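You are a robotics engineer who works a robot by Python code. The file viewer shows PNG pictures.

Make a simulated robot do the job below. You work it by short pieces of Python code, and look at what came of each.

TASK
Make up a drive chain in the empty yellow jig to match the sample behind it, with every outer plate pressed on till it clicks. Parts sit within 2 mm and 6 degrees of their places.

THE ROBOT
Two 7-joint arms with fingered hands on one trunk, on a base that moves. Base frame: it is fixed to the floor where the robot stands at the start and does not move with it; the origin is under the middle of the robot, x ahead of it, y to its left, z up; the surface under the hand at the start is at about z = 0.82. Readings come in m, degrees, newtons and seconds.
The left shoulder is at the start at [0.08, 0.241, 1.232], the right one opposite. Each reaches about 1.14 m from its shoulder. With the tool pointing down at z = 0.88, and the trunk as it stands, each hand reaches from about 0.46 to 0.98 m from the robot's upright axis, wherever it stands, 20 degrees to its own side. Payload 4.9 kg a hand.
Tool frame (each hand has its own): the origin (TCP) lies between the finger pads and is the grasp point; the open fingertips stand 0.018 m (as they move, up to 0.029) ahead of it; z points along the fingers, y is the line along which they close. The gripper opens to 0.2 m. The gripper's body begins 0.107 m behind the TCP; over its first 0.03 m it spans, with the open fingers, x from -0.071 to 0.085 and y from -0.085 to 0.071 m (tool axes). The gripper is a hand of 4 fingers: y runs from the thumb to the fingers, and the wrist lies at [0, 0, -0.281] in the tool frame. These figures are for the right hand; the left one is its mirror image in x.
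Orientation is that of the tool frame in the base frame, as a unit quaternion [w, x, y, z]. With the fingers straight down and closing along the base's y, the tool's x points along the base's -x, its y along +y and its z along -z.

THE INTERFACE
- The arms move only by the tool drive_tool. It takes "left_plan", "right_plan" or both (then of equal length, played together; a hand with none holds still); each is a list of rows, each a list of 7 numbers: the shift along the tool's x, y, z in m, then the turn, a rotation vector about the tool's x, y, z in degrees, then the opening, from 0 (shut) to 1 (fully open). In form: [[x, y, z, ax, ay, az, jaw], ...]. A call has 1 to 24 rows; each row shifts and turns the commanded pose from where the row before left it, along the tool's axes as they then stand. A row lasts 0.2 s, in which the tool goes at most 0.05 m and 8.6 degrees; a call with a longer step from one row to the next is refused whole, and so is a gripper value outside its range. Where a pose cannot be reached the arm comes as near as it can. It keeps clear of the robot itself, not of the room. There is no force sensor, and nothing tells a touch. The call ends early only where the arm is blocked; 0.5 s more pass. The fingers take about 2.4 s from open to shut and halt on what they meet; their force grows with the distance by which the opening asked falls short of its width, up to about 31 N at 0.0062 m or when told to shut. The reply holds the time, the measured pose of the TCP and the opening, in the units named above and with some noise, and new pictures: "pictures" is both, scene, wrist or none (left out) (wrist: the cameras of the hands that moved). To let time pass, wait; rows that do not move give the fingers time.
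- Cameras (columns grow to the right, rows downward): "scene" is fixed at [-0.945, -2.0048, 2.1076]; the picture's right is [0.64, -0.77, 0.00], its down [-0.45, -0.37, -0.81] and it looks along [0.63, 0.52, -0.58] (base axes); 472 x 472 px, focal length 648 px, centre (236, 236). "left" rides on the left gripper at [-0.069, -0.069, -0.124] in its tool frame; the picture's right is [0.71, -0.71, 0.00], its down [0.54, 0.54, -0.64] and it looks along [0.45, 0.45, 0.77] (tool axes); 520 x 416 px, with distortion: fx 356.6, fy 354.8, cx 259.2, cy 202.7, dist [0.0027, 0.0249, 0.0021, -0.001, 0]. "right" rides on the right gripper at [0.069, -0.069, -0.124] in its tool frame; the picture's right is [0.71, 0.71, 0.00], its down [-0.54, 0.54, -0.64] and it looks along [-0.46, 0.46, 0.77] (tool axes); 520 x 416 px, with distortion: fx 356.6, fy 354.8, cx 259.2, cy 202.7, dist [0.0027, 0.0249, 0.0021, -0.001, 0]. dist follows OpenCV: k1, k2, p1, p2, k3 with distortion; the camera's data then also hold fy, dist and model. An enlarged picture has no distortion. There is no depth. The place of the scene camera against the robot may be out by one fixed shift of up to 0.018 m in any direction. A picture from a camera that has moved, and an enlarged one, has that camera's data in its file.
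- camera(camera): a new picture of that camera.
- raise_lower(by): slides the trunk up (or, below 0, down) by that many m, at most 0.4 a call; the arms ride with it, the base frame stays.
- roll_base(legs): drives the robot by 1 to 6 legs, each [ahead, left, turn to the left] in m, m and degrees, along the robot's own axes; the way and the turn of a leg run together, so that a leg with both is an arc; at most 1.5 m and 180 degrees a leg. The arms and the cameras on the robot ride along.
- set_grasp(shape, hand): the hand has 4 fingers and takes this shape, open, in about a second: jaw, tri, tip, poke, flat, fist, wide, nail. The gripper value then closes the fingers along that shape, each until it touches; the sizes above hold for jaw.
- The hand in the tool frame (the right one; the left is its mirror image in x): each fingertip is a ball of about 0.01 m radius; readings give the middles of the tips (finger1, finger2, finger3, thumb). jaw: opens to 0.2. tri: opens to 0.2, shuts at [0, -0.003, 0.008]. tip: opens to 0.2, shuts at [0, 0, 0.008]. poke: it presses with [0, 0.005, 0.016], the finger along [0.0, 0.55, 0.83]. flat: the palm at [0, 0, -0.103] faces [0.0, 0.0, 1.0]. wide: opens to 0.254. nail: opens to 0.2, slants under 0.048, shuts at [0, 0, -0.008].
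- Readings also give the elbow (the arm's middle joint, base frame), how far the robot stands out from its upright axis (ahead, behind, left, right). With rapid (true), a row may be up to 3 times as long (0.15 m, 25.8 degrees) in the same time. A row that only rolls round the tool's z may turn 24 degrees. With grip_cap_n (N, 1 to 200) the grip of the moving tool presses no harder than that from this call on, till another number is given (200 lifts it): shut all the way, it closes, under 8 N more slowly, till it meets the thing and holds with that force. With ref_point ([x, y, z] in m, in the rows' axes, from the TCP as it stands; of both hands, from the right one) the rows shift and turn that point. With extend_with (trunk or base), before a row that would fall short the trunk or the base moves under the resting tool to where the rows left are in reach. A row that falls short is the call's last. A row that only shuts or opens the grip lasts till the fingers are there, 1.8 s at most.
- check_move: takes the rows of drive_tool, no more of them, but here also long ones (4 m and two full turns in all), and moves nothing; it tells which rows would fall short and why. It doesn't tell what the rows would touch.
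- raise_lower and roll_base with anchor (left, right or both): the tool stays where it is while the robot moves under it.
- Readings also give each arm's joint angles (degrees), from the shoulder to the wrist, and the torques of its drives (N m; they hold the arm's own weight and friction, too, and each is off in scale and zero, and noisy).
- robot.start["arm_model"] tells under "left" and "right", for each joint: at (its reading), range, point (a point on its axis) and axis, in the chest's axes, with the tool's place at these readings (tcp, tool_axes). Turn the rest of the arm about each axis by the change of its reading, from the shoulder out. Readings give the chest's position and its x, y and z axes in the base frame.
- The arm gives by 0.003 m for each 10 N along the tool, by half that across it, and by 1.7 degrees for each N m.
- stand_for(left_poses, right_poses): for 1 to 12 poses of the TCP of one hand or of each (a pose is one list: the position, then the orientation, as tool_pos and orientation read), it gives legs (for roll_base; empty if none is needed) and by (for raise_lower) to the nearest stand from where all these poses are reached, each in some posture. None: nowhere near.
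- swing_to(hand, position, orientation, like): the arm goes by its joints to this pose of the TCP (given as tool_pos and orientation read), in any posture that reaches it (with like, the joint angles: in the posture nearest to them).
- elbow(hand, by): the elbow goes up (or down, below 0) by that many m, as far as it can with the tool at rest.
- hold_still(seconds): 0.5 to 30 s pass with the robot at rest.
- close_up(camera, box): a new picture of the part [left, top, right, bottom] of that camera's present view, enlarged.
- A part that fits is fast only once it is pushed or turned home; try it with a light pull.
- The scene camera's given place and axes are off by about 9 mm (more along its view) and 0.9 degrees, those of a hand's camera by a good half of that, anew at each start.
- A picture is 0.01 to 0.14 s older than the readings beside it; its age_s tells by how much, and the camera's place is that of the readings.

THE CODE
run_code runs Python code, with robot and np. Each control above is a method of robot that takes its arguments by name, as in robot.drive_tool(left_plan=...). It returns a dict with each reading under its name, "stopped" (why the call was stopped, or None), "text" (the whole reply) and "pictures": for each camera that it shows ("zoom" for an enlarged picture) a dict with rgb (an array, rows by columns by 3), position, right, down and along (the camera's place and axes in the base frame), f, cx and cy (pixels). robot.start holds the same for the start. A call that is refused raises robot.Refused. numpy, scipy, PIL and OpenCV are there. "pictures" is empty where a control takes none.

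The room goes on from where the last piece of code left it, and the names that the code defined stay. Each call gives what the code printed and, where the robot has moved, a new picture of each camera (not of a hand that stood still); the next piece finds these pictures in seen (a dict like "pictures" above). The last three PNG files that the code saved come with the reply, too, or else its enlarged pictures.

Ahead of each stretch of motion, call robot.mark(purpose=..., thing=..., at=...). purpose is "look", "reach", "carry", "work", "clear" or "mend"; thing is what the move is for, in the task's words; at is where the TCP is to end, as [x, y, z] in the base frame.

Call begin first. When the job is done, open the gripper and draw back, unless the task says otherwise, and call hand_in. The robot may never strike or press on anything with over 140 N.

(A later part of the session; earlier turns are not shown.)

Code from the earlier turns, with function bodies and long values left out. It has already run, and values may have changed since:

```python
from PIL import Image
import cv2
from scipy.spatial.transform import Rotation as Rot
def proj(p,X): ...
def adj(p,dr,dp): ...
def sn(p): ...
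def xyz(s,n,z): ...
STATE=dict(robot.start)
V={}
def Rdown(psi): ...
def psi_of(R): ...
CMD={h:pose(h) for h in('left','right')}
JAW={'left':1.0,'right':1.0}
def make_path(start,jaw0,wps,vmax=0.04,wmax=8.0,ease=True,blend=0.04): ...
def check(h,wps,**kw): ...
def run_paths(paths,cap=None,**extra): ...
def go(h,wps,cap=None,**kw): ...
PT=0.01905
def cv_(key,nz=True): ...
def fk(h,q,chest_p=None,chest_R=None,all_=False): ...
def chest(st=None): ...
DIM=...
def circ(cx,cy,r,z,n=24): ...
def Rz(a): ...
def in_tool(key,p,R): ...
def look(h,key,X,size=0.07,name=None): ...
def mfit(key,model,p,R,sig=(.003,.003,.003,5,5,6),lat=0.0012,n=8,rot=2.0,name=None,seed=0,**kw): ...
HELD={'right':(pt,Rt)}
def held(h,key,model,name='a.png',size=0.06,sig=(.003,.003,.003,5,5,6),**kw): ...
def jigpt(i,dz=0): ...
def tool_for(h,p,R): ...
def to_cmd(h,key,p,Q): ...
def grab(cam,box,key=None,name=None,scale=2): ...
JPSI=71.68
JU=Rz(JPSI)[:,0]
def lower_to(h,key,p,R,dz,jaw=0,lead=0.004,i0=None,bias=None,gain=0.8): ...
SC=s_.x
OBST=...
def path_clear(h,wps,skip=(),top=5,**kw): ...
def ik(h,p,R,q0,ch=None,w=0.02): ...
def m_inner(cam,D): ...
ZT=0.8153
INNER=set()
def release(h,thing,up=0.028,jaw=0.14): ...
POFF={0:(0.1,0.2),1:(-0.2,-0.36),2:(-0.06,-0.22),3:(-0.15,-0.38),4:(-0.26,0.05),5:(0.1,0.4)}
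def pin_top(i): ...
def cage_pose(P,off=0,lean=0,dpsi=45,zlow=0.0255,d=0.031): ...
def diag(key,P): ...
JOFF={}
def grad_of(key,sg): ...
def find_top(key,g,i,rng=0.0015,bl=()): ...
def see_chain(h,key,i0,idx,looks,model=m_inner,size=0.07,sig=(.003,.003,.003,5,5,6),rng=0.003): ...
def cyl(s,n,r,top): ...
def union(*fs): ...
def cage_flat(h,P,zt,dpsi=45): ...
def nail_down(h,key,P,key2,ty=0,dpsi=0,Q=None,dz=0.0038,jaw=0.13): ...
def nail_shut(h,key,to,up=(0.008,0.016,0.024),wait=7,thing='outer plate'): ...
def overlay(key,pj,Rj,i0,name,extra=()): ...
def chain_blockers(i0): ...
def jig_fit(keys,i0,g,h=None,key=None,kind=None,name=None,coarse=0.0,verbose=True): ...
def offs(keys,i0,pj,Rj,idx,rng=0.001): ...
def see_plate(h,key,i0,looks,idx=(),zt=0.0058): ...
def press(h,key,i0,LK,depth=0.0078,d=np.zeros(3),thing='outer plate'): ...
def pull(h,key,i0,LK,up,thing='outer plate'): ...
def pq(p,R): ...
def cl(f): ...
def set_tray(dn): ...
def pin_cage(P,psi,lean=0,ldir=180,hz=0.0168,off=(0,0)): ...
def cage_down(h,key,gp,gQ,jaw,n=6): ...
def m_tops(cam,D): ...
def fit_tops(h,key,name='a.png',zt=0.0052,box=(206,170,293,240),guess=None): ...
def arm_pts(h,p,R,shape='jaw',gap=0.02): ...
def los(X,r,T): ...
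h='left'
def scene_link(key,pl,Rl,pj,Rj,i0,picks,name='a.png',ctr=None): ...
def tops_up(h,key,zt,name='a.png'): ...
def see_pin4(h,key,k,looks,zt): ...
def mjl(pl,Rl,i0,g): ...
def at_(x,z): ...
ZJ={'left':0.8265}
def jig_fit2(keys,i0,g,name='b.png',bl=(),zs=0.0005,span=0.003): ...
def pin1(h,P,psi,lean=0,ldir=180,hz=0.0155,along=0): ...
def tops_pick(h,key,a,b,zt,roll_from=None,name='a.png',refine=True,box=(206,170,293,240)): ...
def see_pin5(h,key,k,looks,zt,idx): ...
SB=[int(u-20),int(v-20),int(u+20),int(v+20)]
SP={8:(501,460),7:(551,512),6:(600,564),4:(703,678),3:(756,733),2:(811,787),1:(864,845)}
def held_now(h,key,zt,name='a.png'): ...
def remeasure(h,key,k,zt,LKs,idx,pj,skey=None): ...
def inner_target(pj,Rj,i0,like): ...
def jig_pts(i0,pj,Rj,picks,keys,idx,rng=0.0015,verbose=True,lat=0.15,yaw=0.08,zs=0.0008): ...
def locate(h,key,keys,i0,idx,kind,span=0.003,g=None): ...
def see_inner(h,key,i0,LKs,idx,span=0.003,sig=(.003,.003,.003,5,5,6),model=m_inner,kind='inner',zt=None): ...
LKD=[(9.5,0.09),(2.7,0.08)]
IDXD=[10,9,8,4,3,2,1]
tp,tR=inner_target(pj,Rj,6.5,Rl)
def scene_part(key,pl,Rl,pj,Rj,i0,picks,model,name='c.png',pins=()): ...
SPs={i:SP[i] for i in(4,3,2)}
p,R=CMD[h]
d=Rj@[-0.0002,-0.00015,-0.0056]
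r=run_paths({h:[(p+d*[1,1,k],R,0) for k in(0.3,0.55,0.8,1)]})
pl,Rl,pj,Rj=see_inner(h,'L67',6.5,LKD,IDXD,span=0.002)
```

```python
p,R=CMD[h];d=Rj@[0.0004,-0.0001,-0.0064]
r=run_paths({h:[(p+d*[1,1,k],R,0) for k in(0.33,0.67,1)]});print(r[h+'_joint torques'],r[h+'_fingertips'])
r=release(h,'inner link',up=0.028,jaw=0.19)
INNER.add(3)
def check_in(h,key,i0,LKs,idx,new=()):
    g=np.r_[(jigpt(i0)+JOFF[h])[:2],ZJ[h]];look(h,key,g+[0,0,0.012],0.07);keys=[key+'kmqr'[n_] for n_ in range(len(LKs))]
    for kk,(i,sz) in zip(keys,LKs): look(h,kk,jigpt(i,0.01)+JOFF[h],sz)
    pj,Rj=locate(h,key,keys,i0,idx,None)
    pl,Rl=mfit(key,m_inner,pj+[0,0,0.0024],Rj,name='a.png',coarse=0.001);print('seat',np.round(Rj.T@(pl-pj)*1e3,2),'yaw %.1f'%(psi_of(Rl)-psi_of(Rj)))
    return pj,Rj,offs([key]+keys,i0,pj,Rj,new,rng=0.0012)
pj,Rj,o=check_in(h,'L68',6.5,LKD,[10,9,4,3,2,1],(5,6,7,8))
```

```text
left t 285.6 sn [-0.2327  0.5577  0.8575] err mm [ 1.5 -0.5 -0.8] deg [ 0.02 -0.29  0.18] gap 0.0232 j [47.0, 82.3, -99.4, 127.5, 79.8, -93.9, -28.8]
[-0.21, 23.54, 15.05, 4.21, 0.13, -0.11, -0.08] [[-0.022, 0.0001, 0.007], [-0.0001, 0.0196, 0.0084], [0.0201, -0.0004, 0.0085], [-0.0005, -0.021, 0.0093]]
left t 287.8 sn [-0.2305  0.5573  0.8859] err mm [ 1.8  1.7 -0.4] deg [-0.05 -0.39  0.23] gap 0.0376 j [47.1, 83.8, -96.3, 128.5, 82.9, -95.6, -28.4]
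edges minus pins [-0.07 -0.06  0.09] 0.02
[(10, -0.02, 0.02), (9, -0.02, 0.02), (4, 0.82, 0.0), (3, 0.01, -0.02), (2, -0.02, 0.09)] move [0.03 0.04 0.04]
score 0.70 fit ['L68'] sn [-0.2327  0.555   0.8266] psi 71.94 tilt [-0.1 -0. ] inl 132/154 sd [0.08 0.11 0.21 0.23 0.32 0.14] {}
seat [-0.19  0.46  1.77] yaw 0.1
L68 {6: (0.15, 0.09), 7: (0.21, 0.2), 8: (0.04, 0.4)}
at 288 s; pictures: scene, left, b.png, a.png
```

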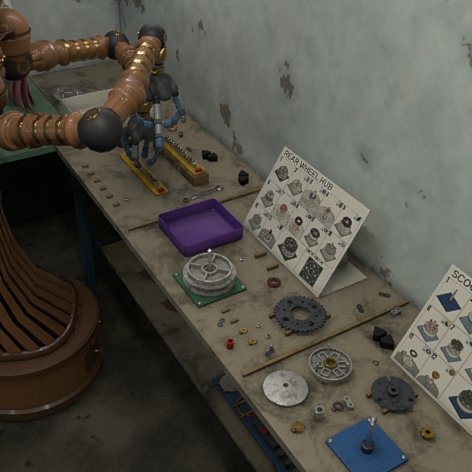

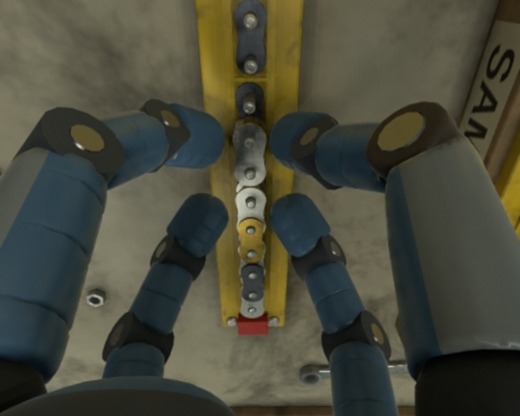

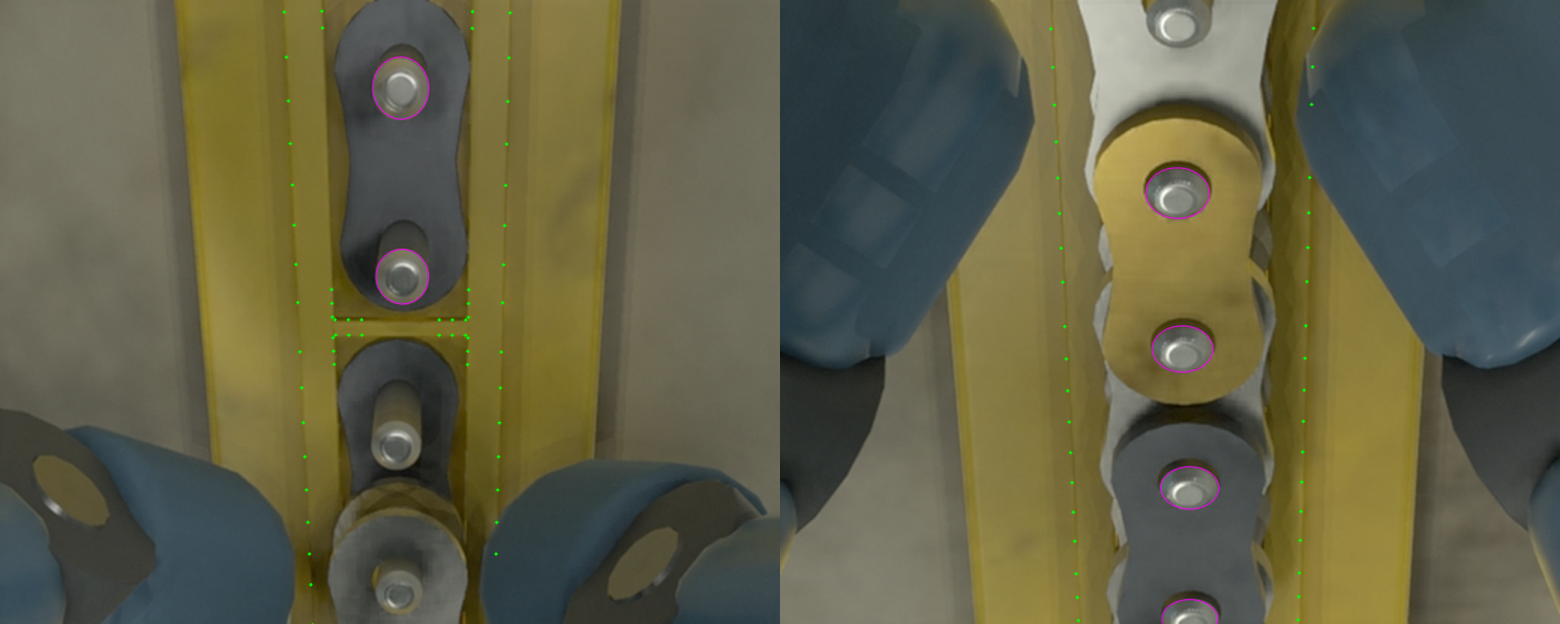

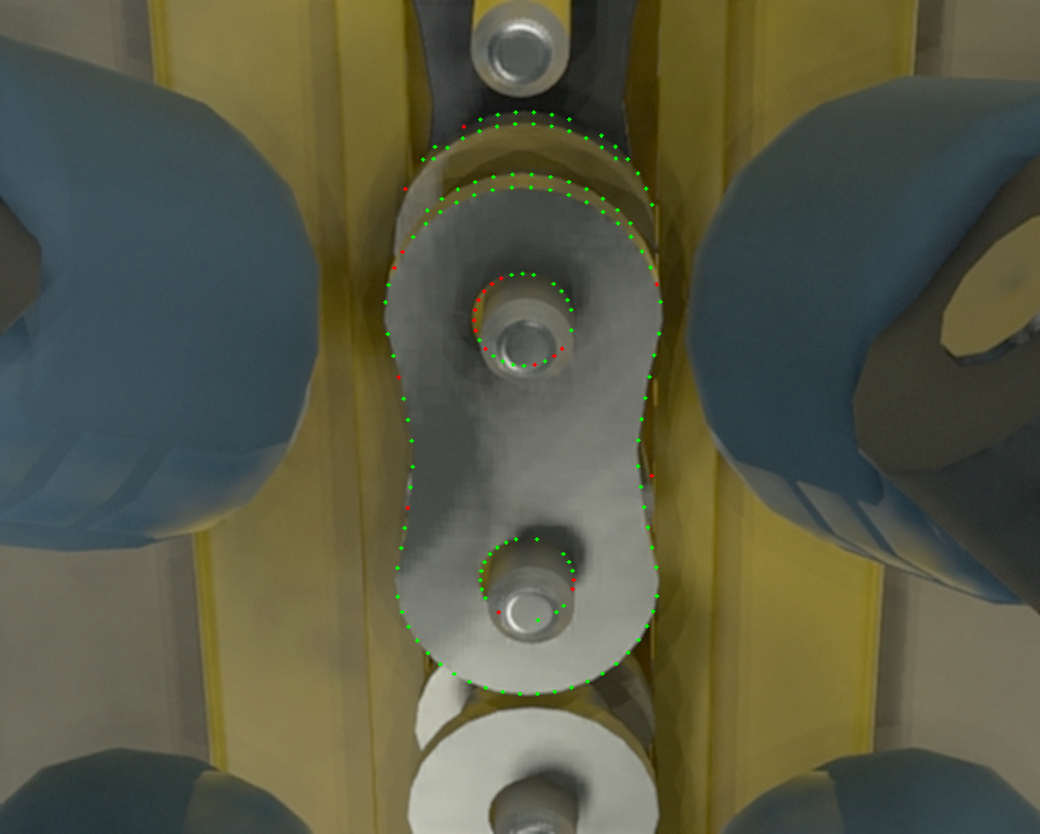

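```python
POFF.update({5:(0.15,0.1),6:(0.15,0.09),7:(0.1,0.2),8:(0.06,0.4)});OBST.pop('I6')
I6=(xyz(0.5186,0.708,ZT),Rz(-27));gp,gQ=cage_pose(I6,zlow=0.0245);hov=gp+[0,0,0.026]
wps=[(xyz(-0.17,0.59,0.94),Rdown(-55),0.19),(xyz(0.17,0.77,0.95),Rdown(-22),0.2),(xyz(0.46,0.735,0.945),Rdown(12),0.21),(hov+[0,0,0.04],gQ,0.21,0.03),(hov,gQ,0.21,0.02)]
print(path_clear(h,wps,shape='jaw'),len(make_path(CMD[h],JAW[h],wps,vmax=0.047)));t=check(h,wps,vmax=0.047);print(t)
print(check(h,wps+[(gp,gQ,0.21)],vmax=0.047))
q0,e=ik(h,gp,gQ,np.array([105.7,80.7,-91.9,83.1,81.1,-87.0,-35.6]));print(np.round(q0),e,np.round(sn(fk(h,q0,*chest(),all_=True)[2][3]),3))
```

```text
26 rows; jig pins 24 white 38 jig 40 sample chain 48 flange 50 23
every row is in reach
left fingertips at the last pose, as now bent (base frame): [[0.808, 0.261, 0.858], [0.844, 0.243, 0.858], [0.862, 0.279, 0.858], [0.826, 0.297, 0.858]]
every row is in reach
left fingertips at the last pose, as now bent (base frame): [[0.808, 0.261, 0.832], [0.844, 0.243, 0.832], [0.863, 0.279, 0.832], [0.826, 0.297, 0.832]]
[107.  85. -99.  78.  87. -81. -57.] 0.008721058713338373 [0.451 0.304 1.19 ]
at 288 s; pictures: scene
```

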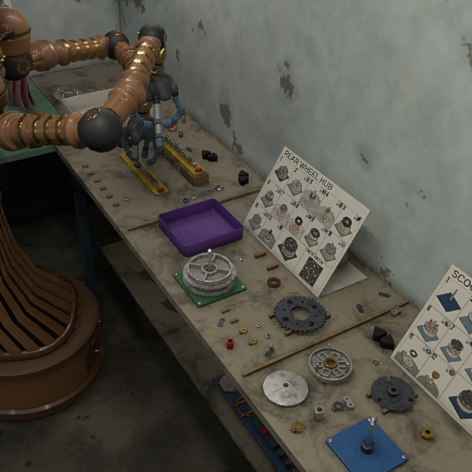

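```python
robot.mark(purpose='reach',thing='inner link',at=list(gp))
go(h,wps,vmax=0.047);print(np.round(sn(np.array(STATE[h+'_elbow'])),3))
look(h,'L69',I6[0]+[0,0,0.007],0.07)
I6=mfit('L69',m_inner,*I6,sig=(.003,.003,.003,0,0,5),name='a.png',coarse=0.005,rot=4);diag('L69',I6);
```

```text
left t 293.4 sn [0.5187 0.7078 0.866 ] err mm [ 0.6 -0.6  0.2] deg [-0.02  0.11  0.17] gap 0.041 j [106.9, 72.1, -77.4, 79.2, 69.8, -98.3, -60.2]
[0.43  0.299 1.101]
score 0.85 fit ['L69'] sn [0.5188 0.7062 0.8144] psi -26.78 tilt [0. 0.] inl 167/172 sd [0.08 0.04 0.15 0.14] {}
in tool [ 0.76  0.06 50.35] hand axis in link axes [ 0.49 -0.97 38.85] yaw 44.9 up [-0.    -0.002 -1.   ]
at 293 s; pictures: scene, left, a.png
```

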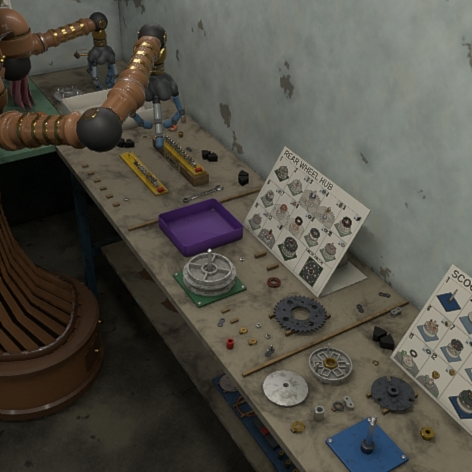

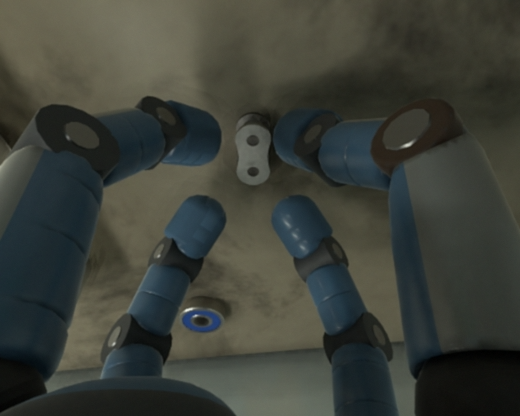

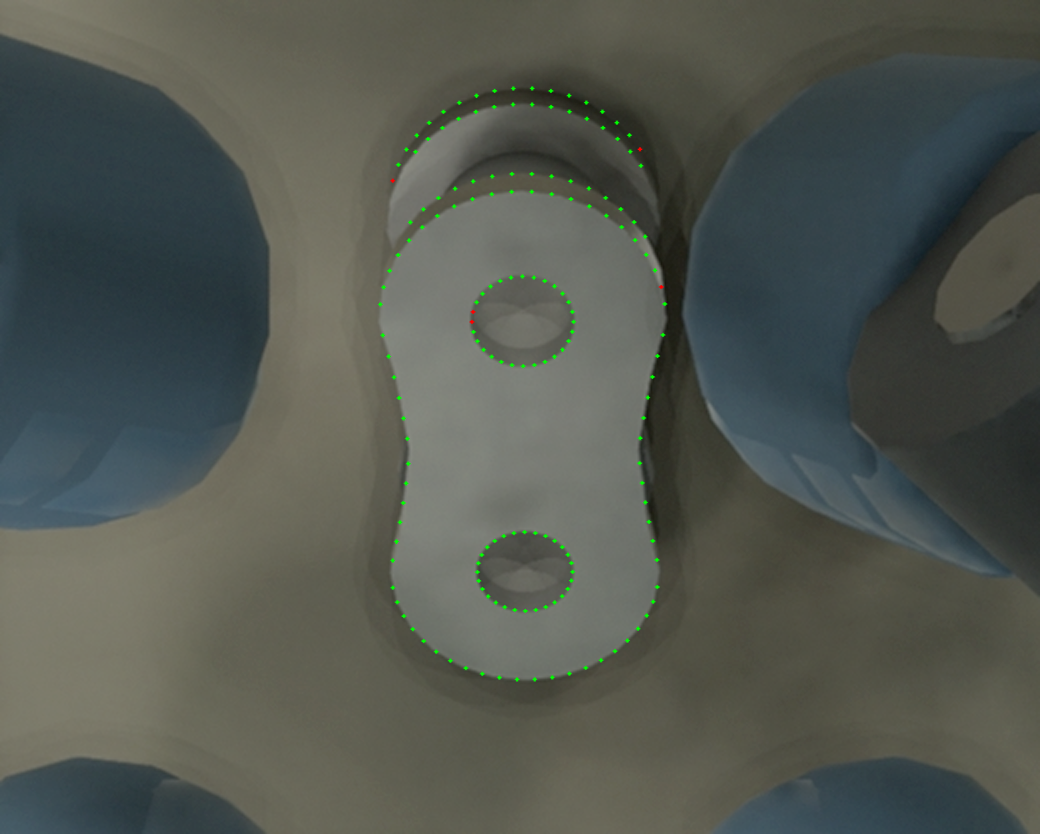

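```python
gp,gQ=cage_pose(I6,zlow=0.0228);cage_down(h,'L69',gp,gQ,0.205)
look(h,'L70',I6[0]+[0,0,0.007],0.07)
I6=mfit('L70',m_inner,*I6,sig=(.003,.003,.003,0,0,3),name='a.png');HELD[h]=diag('L70',I6);print(STATE['left_joint torques'])
```

```text
left t 294.8 sn [0.5189 0.7097 0.839 ] err mm [ 2.4 -2.2  0.8] deg [0.09 0.3  0.08] gap 0.0414 j [106.7, 69.8, -77.3, 78.1, 67.3, -97.4, -61.3]
[[-0.0296, 0.0, 0.0082], [-0.0008, 0.0302, 0.0081], [0.0293, 0.0001, 0.008], [0.0001, -0.0287, 0.0077]]
score 0.82 fit ['L70'] sn [0.5184 0.707  0.8155] psi -26.82 tilt [0. 0.] inl 164/170 sd [0.08 0.05 0.14 0.13] {}
in tool [2.000e-02 1.080e+00 2.433e+01] hand axis in link axes [ 0.23  0.31 12.83] yaw 45.0 up [ 0.    -0.002 -1.   ]
[-0.4, 31.71, 14.11, 6.49, 0.05, 0.11, -0.05]
at 295 s; pictures: scene, left, a.png
```

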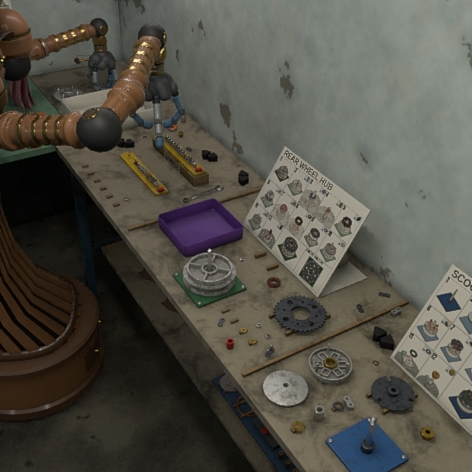

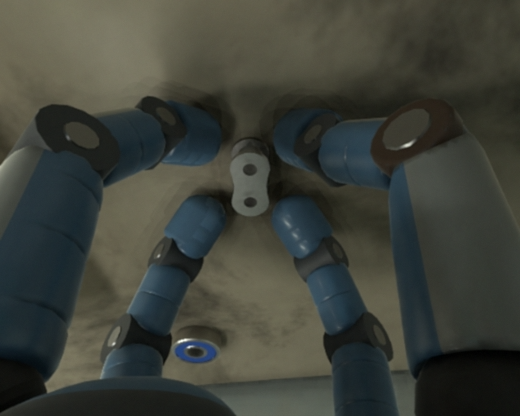

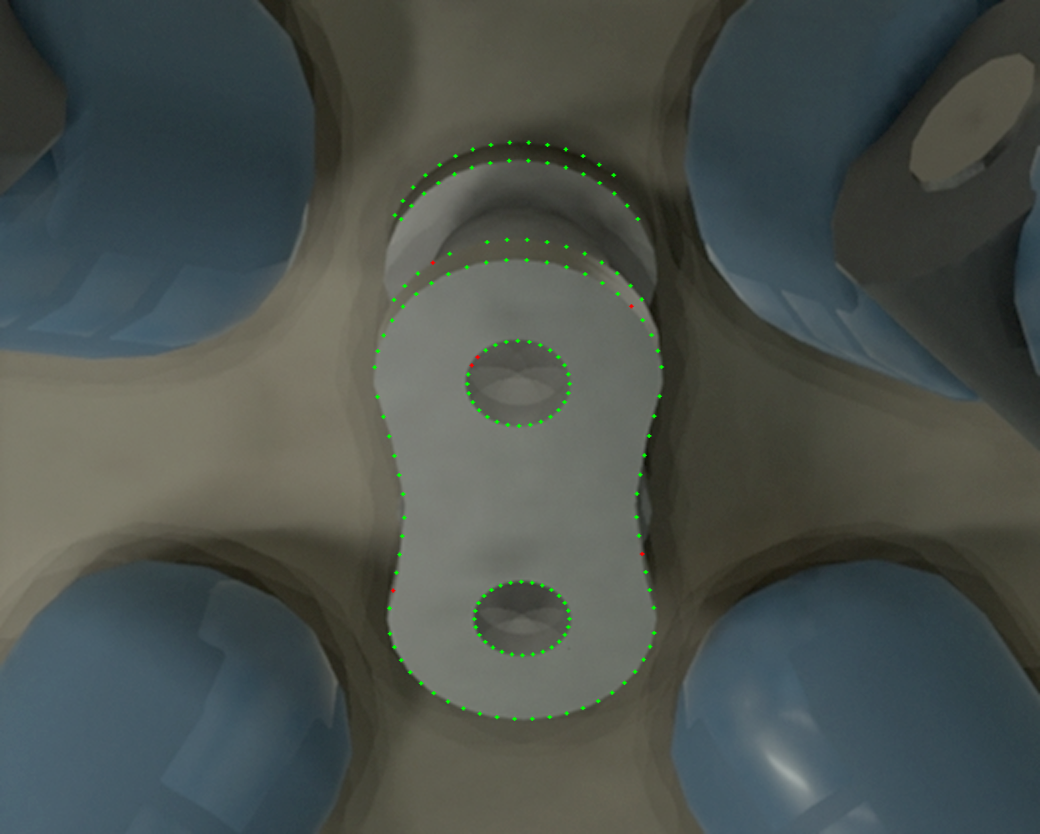

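```python
p,R=CMD[h];p=p-[0,0,0.0013]
r=run_paths({h:[(p,R,0.2)]+[(p,R,0)]*5},cap=5);print(r[h+'_fingertips'],r[h+'_joint torques'])
robot.mark(purpose='carry',thing='inner link',at=list(jigpt(8.5,0.03)))
r=run_paths({h:[(p+[0,0,z],R,0) for z in(0.002,0.006,0.012,0.02,0.028)]});print(r[h+'_fingertips'])
HELD[h]=(np.array([0.0004,0.001,0.0195]),HELD[h][1])
pl,Rl=held(h,'L71',m_inner,size=0.07)
```

```text
left t 296.9 sn [0.5203 0.7063 0.8392] err mm [-0.4  0.2  2.3] deg [ 0.05 -0.18  0.1 ] gap 0.0245 j [106.8, 69.6, -77.3, 78.1, 67.2, -97.1, -61.5]
[[-0.0207, 0.0008, 0.0072], [-0.0017, 0.0211, 0.0069], [0.0215, -0.001, 0.0067], [0.0007, -0.0196, 0.007]] [-1.01, 30.78, 13.94, 5.86, 0.29, 0.19, -0.09]
left t 298.4 sn [0.5191 0.7079 0.8661] err mm [ 0.8 -1.5  1.2] deg [-0.08 -0.08  0.1 ] gap 0.0244 j [106.8, 71.0, -75.6, 79.2, 68.4, -99.4, -60.9]
[[-0.0206, -0.0001, 0.0071], [0.0003, 0.02, 0.0067], [0.0215, -0.001, 0.0067], [-0.0006, -0.0212, 0.0077]]
score 0.80 fit ['L71'] sn [0.5164 0.7092 0.8463] psi -26.00 tilt [ 7.1 -0.4] inl 118/121 sd [0.17 0.13 0.22 0.42 0.29 0.21] {}
in tool mm [ 0.88  3.33 21.11] yaw 44.1 up [-0.083 -0.088 -0.993] pin a top [-7.67 -5.14  1.1 ]
at 298 s; pictures: scene, left, a.png
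```

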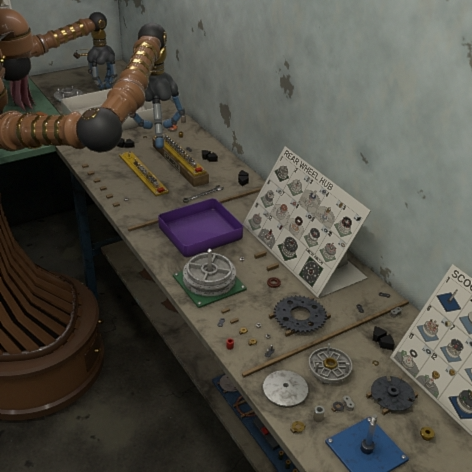

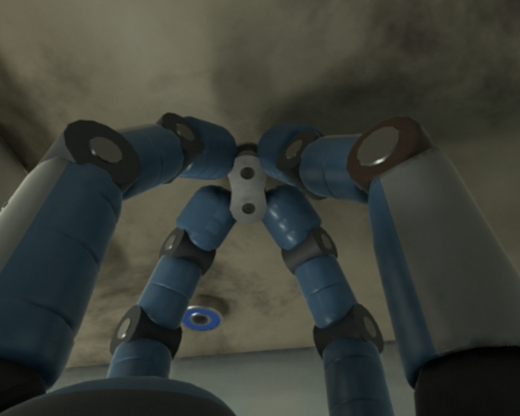

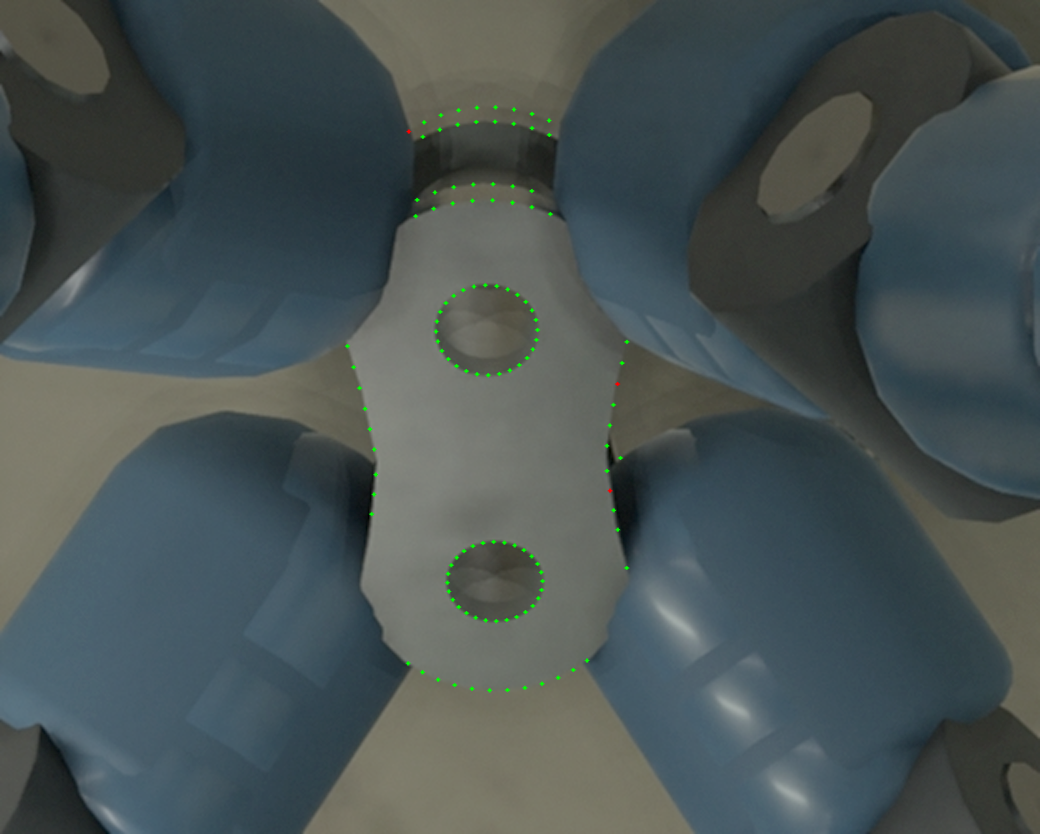

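```python
p,R=CMD[h];tp,tR=inner_target(jigpt(8.5,0.0015)+xyz(0.0025,-0.0048,0),Rz(JPSI+0.3),8.5,Rz(JPSI+180))
hp,hQ=tool_for(h,tp+[0,0,0.0095],tR@Rot.from_euler('y',-1.0,degrees=True).as_matrix());print(np.round(sn(hp),4),psi_of(hQ),hQ[:,2])
wps=[(xyz(0.50,0.72,0.935),R,0,0.025),(xyz(0.17,0.77,0.95),Rdown(-14),0),(xyz(-0.09,0.60,0.95),Rdown(-50),0),(hp+[0,0,0.03],hQ,0),(hp,hQ,0,0.013)]
print(path_clear(h,wps,shape='jaw'),len(make_path(CMD[h],0,wps,vmax=0.047)));t=check(h,wps,vmax=0.047);assert 'every row is in reach' in t,t
go(h,wps,vmax=0.047)
LKE=[(11.6,0.1),(4.7,0.08),(1.5,0.07)];IDXE=[13,10,6,5,4,3,2]
pl,Rl,pj,Rj=see_inner(h,'L72',8.5,LKE,IDXE)
```

```text
[-0.1935  0.5565  0.8783] -66.58031354528177 [ 0.04233323  0.09447191 -0.99462704]
26 rows; jig pins 7 jig 26 white 33 flange 65 sample 76 24
left t 304.2 sn [-0.194   0.5585  0.8768] err mm [ 1.7 -1.1 -1.5] deg [0.02 0.05 0.44] gap 0.0247 j [53.5, 81.8, -97.0, 132.4, 79.9, -96.1, -34.1]
score 0.80 fit ['L72'] sn [-0.1944  0.5563  0.8555] psi -110.11 tilt [-1.8  0.1] inl 115/122 sd [0.11 0.27 0.36 0.33 0.35 0.16] {}
in tool mm [ 1.34  3.32 20.61] yaw 43.7 up [-0.046 -0.053 -0.998] pin a top [-6.5  -4.38  0.02]
edges minus pins [-0.32 -0.03 -1.04] 0.11
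[(10, -0.03, 0.06), (6, -0.07, -0.04), (5, 0.75, -0.05), (4, 0.09, 0.03), (3, -0.03, 0.03), (2, -0.01, 0.14)] move [-0.03  0.05  0.04]
[-0.1931  0.5562  0.8255] held minus target mm [-1.57 -0.04  8.77] yaw 0.84
tilt [-1.8  0.1] offset [-3.64  4.44 -2.69]
at 304 s; pictures: scene, left, a.png, b.png
```

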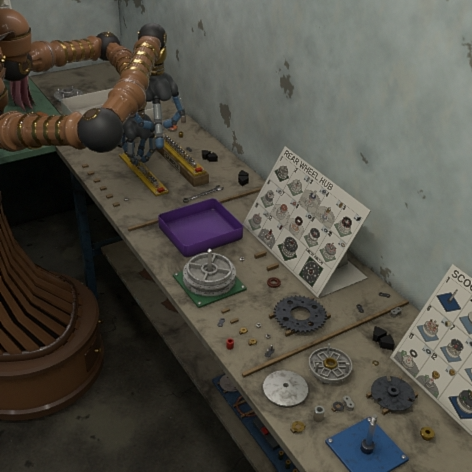

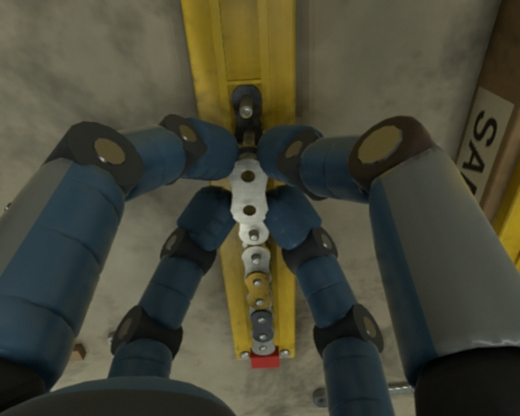

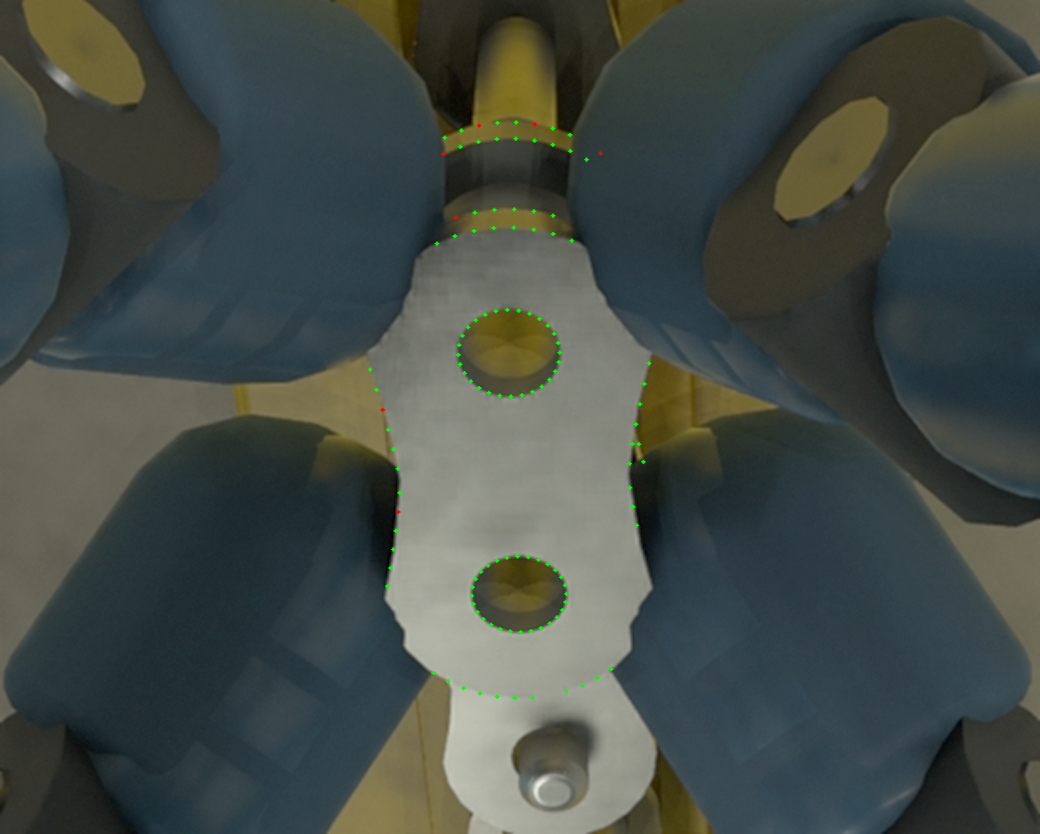

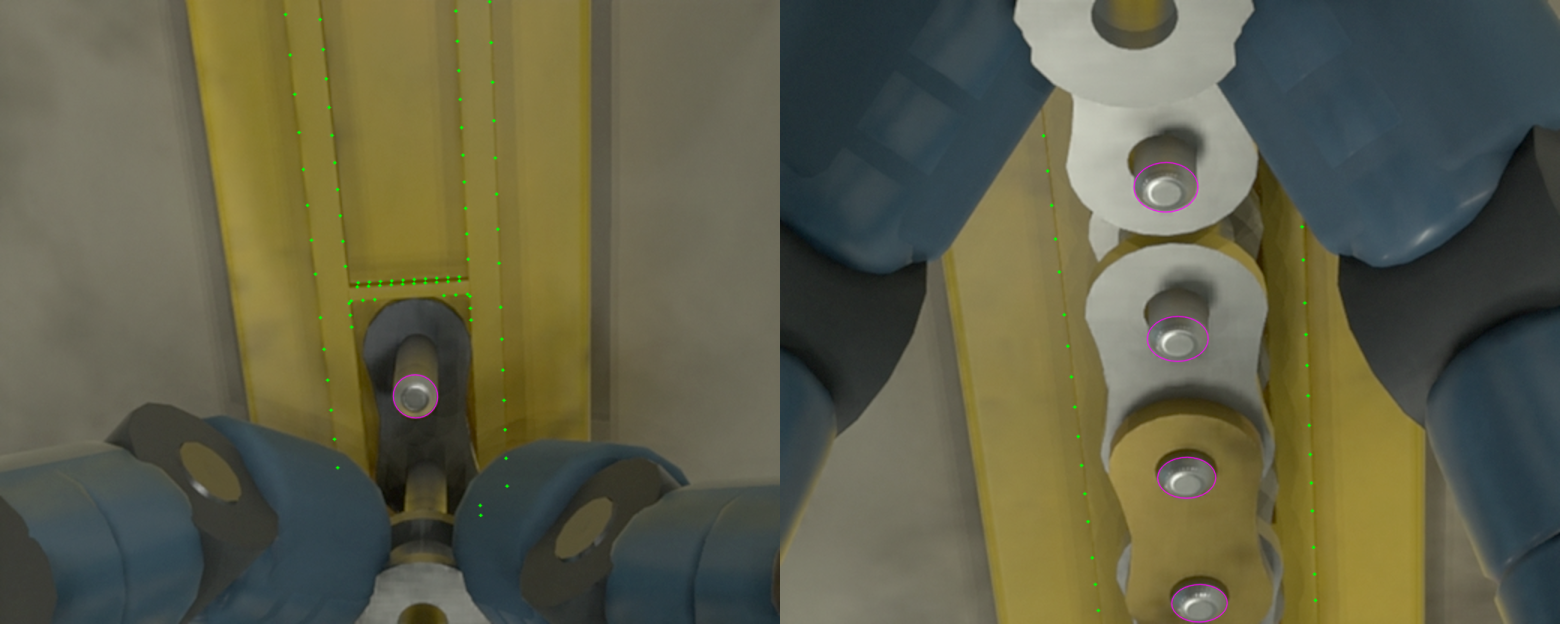

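```python
_held=held
def held(h,key,model,name='a.png',size=0.06,sig=(.003,.003,.003,5,5,6),**kw):
    p,R=_held(h,key,model,name,size,sig,**kw)
    if model is m_inner:   # depth bias found against the scene camera
        d=cv_(key)['position']-p;p=p+d/np.linalg.norm(d)*0.0009;HELD[h]=in_tool(key,p,R)
    return p,R
d=cv_('L72')['position']-pl;pl=pl+d/np.linalg.norm(d)*0.0009;HELD[h]=in_tool('L72',pl,Rl)
tp,tR=inner_target(pj,Rj,8.5,Rl)
r=lower_to(h,'L72',tp,tR,0.0006)
pl,Rl,pj,Rj=see_inner(h,'L73',8.5,LKE,IDXE,span=0.002)
grab('scene',SB,'S_d');scene_part('S_d',pl,Rl,pj,Rj,8.5,{i:SP[i] for i in(4,3,2)},m_inner,pins=(5,6,7,8,9));
```

```text
left t 305.4 sn [-0.1924  0.5585  0.8686] err mm [ 1.6 -1.3 -0.7] deg [ 0.08 -0.19  0.25] gap 0.0247 j [55.0, 81.0, -97.8, 132.9, 78.3, -94.7, -36.0]
score 0.81 fit ['L73'] sn [-0.1932  0.556   0.849 ] psi -111.15 tilt [-0.7 -0.1] inl 119/122 sd [0.11 0.16 0.22 0.23 0.37 0.14] {}
in tool mm [ 1.14  3.19 20.37] yaw 43.8 up [-0.039 -0.05  -0.998] pin a top [-6.56 -4.45 -0.29]
edges minus pins [-0.32 -0.05 -0.79] 0.09
[(10, -0.07, 0.03), (6, 0.11, -0.08), (5, 0.75, 0.04), (4, -0.01, 0.02), (3, -0.01, -0.01), (2, -0.06, 0.14)] move [ 0.02  0.04 -0.01]
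[-0.1934  0.5556  0.8262] held minus target mm [ 0.44 -0.34  2.26] yaw -0.22
tilt [-0.7 -0.1] offset [-3.55  4.84 -1.27]
at 305 s; pictures: scene, left, a.png, b.png, c.png
```

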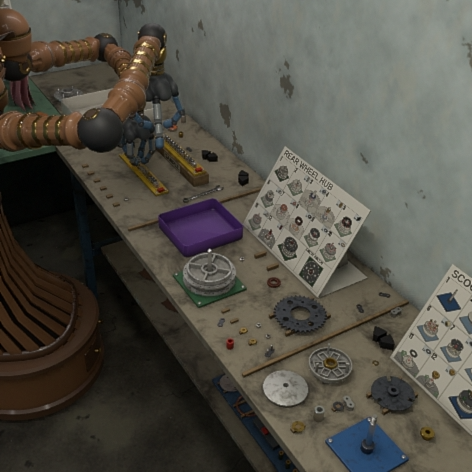

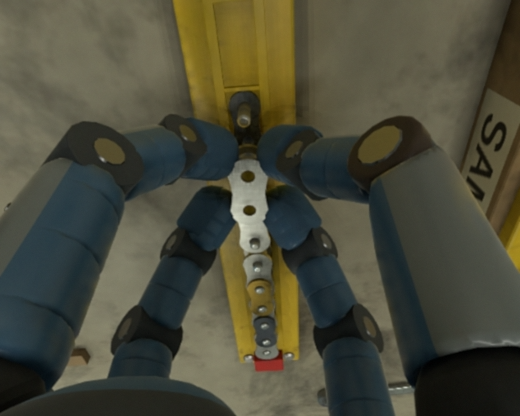

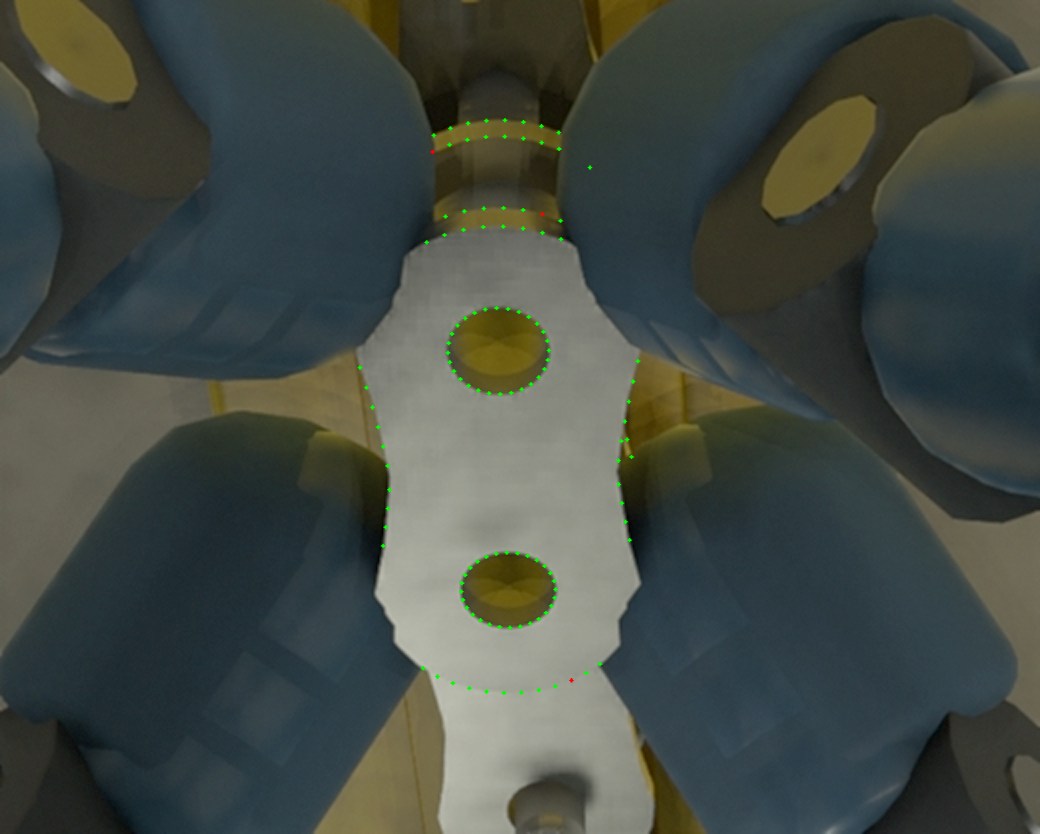

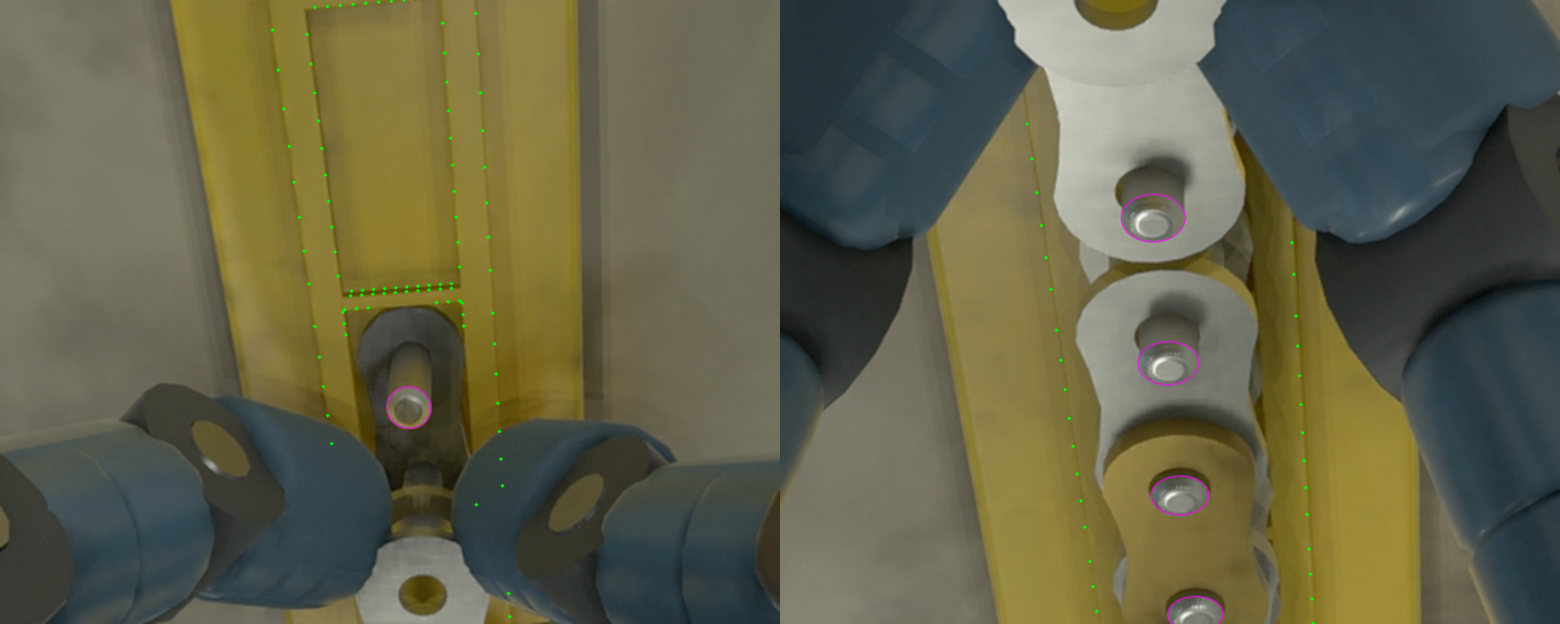

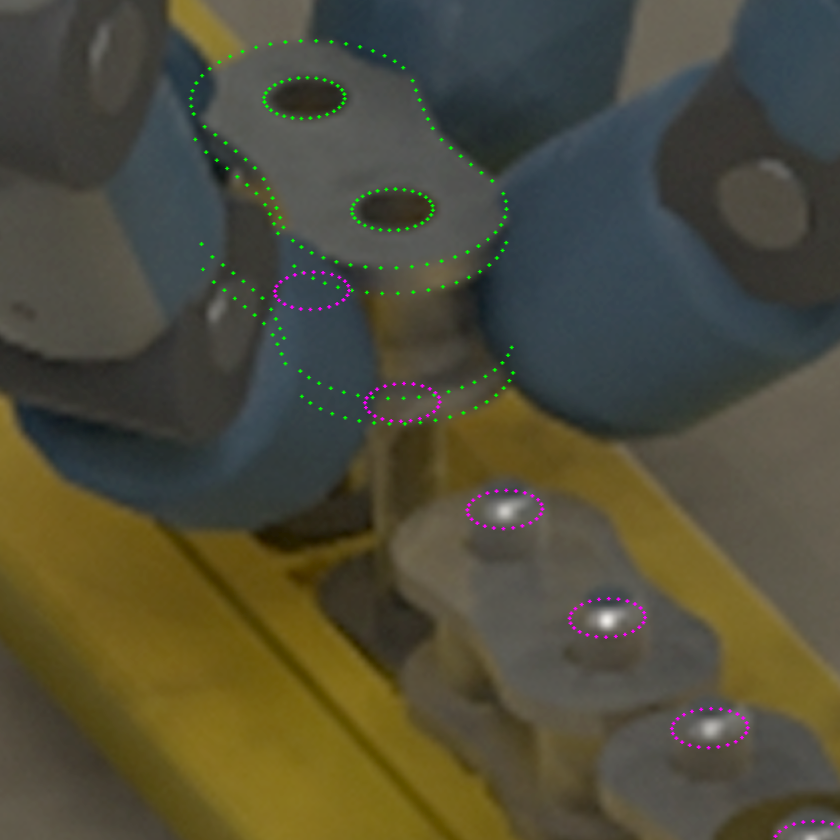

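```python
p,R=CMD[h];d=Rj@[-0.0004,0.00035,-0.0062]
r=run_paths({h:[(p+d*[1,1,k],R,0) for k in(0.2,0.45,0.72,1)]});print(r[h+'_joint torques'])
pl,Rl,pj,Rj=see_inner(h,'L74',8.5,LKE,IDXE,span=0.002)
```

```text
left t 306.5 sn [-0.1921  0.5576  0.8644] err mm [ 1.4 -0.4  1.3] deg [ 0.08 -0.19  0.25] gap 0.0249 j [55.0, 80.6, -98.5, 132.7, 77.5, -94.5, -36.1]
[-0.23, 22.64, 14.48, 4.25, 0.05, -0.17, -0.07]
score 0.79 fit ['L74'] sn [-0.1945  0.5554  0.8438] psi -112.61 tilt [-4.5  0.8] inl 120/125 sd [0.1  0.18 0.25 0.24 0.34 0.15] {}
in tool mm [ 0.46  2.53 19.36] yaw 45.2 up [-0.004  0.009 -1.   ] pin a top [-6.34 -4.03 -1.98]
edges minus pins [-0.23 -0.03 -0.45] 0.09
[(10, -0.03, 0.04), (6, -0.04, -0.02), (5, 0.73, -0.05), (4, 0.06, 0.02), (3, -0.01, 0.03), (2, -0.04, 0.12)] move [0.04 0.05 0.02]
[-0.1951  0.5553  0.8261] held minus target mm [ 0.79  0.01 -2.89] yaw -1.65
tilt [-4.5  0.8] offset [-3.64  4.81 -1.3 ]
at 307 s; pictures: scene, left, a.png, b.png
```

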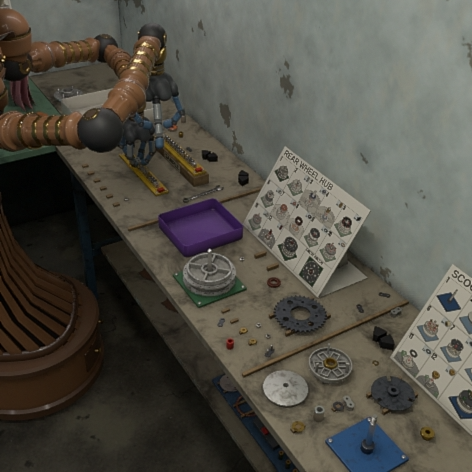

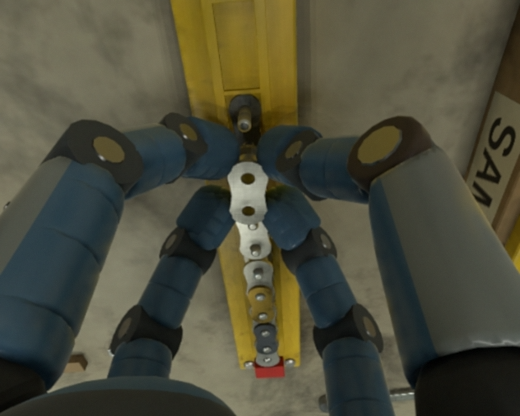

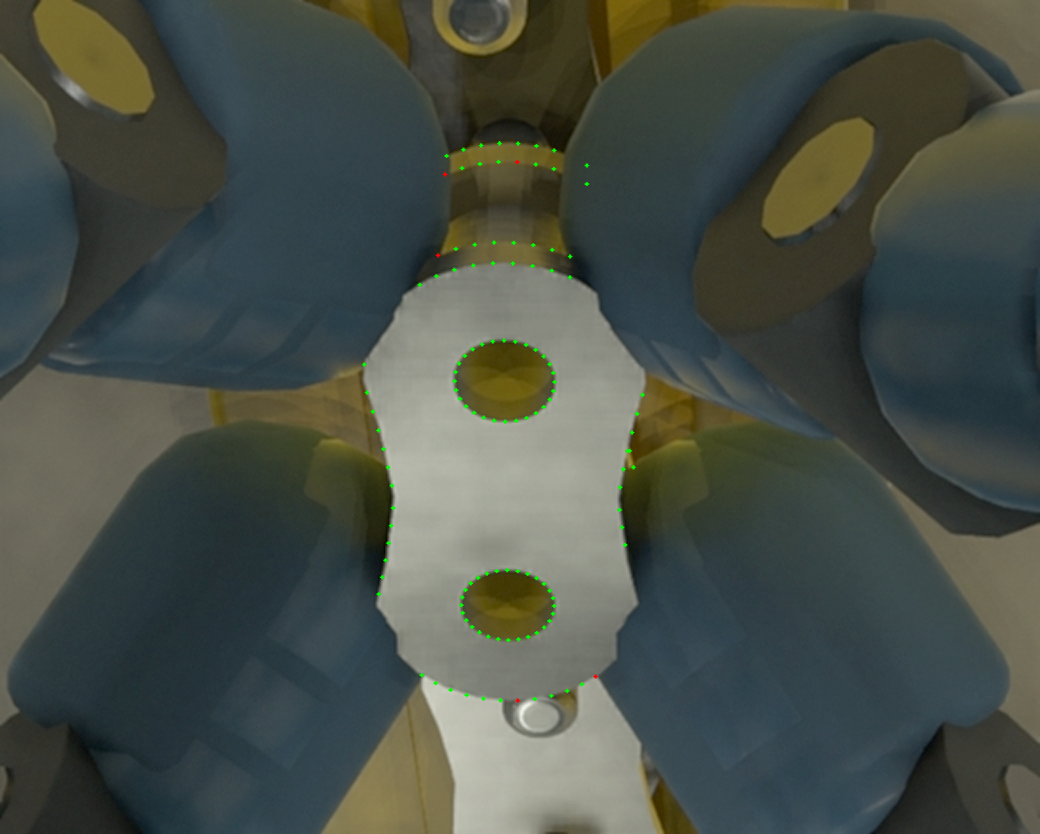

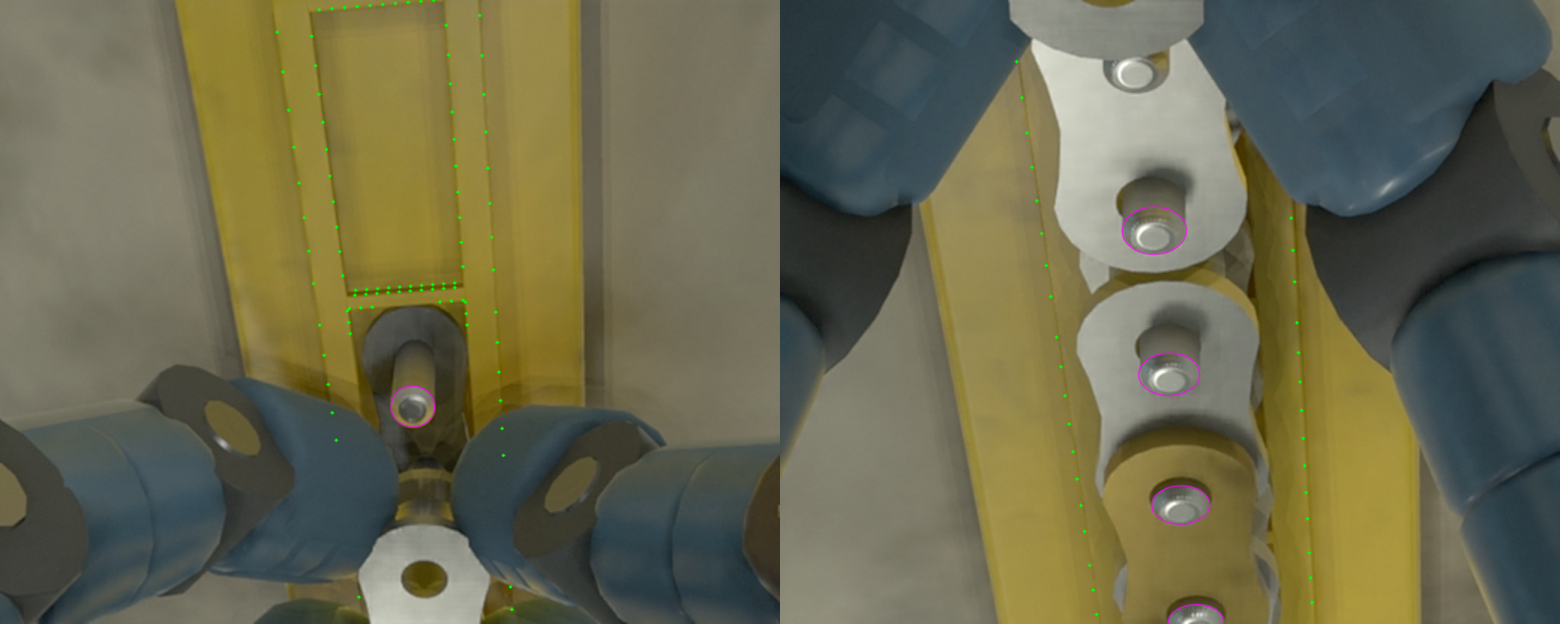

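```python
tp,tR=inner_target(pj,Rj,8.5,Rl);tp=tp+Rj@[0.0002,0,0]
a,aQ=to_cmd(h,'L74',*tool_for(h,tp+[0,0,-0.0034],tR));p,R=CMD[h];print(np.round(sn(a-p)*1e3,2))
mid=Rot.from_matrix([R,aQ]).mean().as_matrix()
r=run_paths({h:[((a+p)/2,mid,0),(a,aQ,0),(a-[0,0,0.0015],aQ,0),(a-[0,0,0.003],aQ,0)]});print(r[h+'_joint torques'])
pl,Rl,pj,Rj=see_inner(h,'L75',8.5,LKE,IDXE,span=0.002)
```

```text
[ 0.91  0.3  -0.61]
left t 307.6 sn [-0.1932  0.5585  0.8595] err mm [ 1.3 -2.5 -0. ] deg [ 0.05 -0.08  0.31] gap 0.0242 j [58.8, 79.1, -98.6, 133.8, 76.4, -91.0, -37.1]
[-0.68, 22.39, 14.45, 5.04, 0.06, 0.08, -0.05]
score 0.78 fit ['L75'] sn [-0.1947  0.5545  0.8405] psi -110.21 tilt [ 0.8 -0.1] inl 123/129 sd [0.12 0.21 0.25 0.22 0.37 0.13] {}
in tool mm [ 0.45  2.25 19.21] yaw 44.6 up [-0.013  0.001 -1.   ] pin a top [-6.61 -4.43 -2.02]
edges minus pins [-0.62 -0.05 -1.19] 0.04
[(10, -0.06, 0.08), (6, 0.66, -0.11), (5, 0.2, -0.02), (4, -0.06, 0.01), (3, 0.01, 0.02), (2, -0.07, 0.11)] move [0.08 0.03 0.07]
[-0.1947  0.5549  0.8265] held minus target mm [ 0.27  0.46 -6.55] yaw 0.66
tilt [ 0.8 -0.1] offset [-3.73  4.21 -1.61]
at 308 s; pictures: scene, left, a.png, b.png
```

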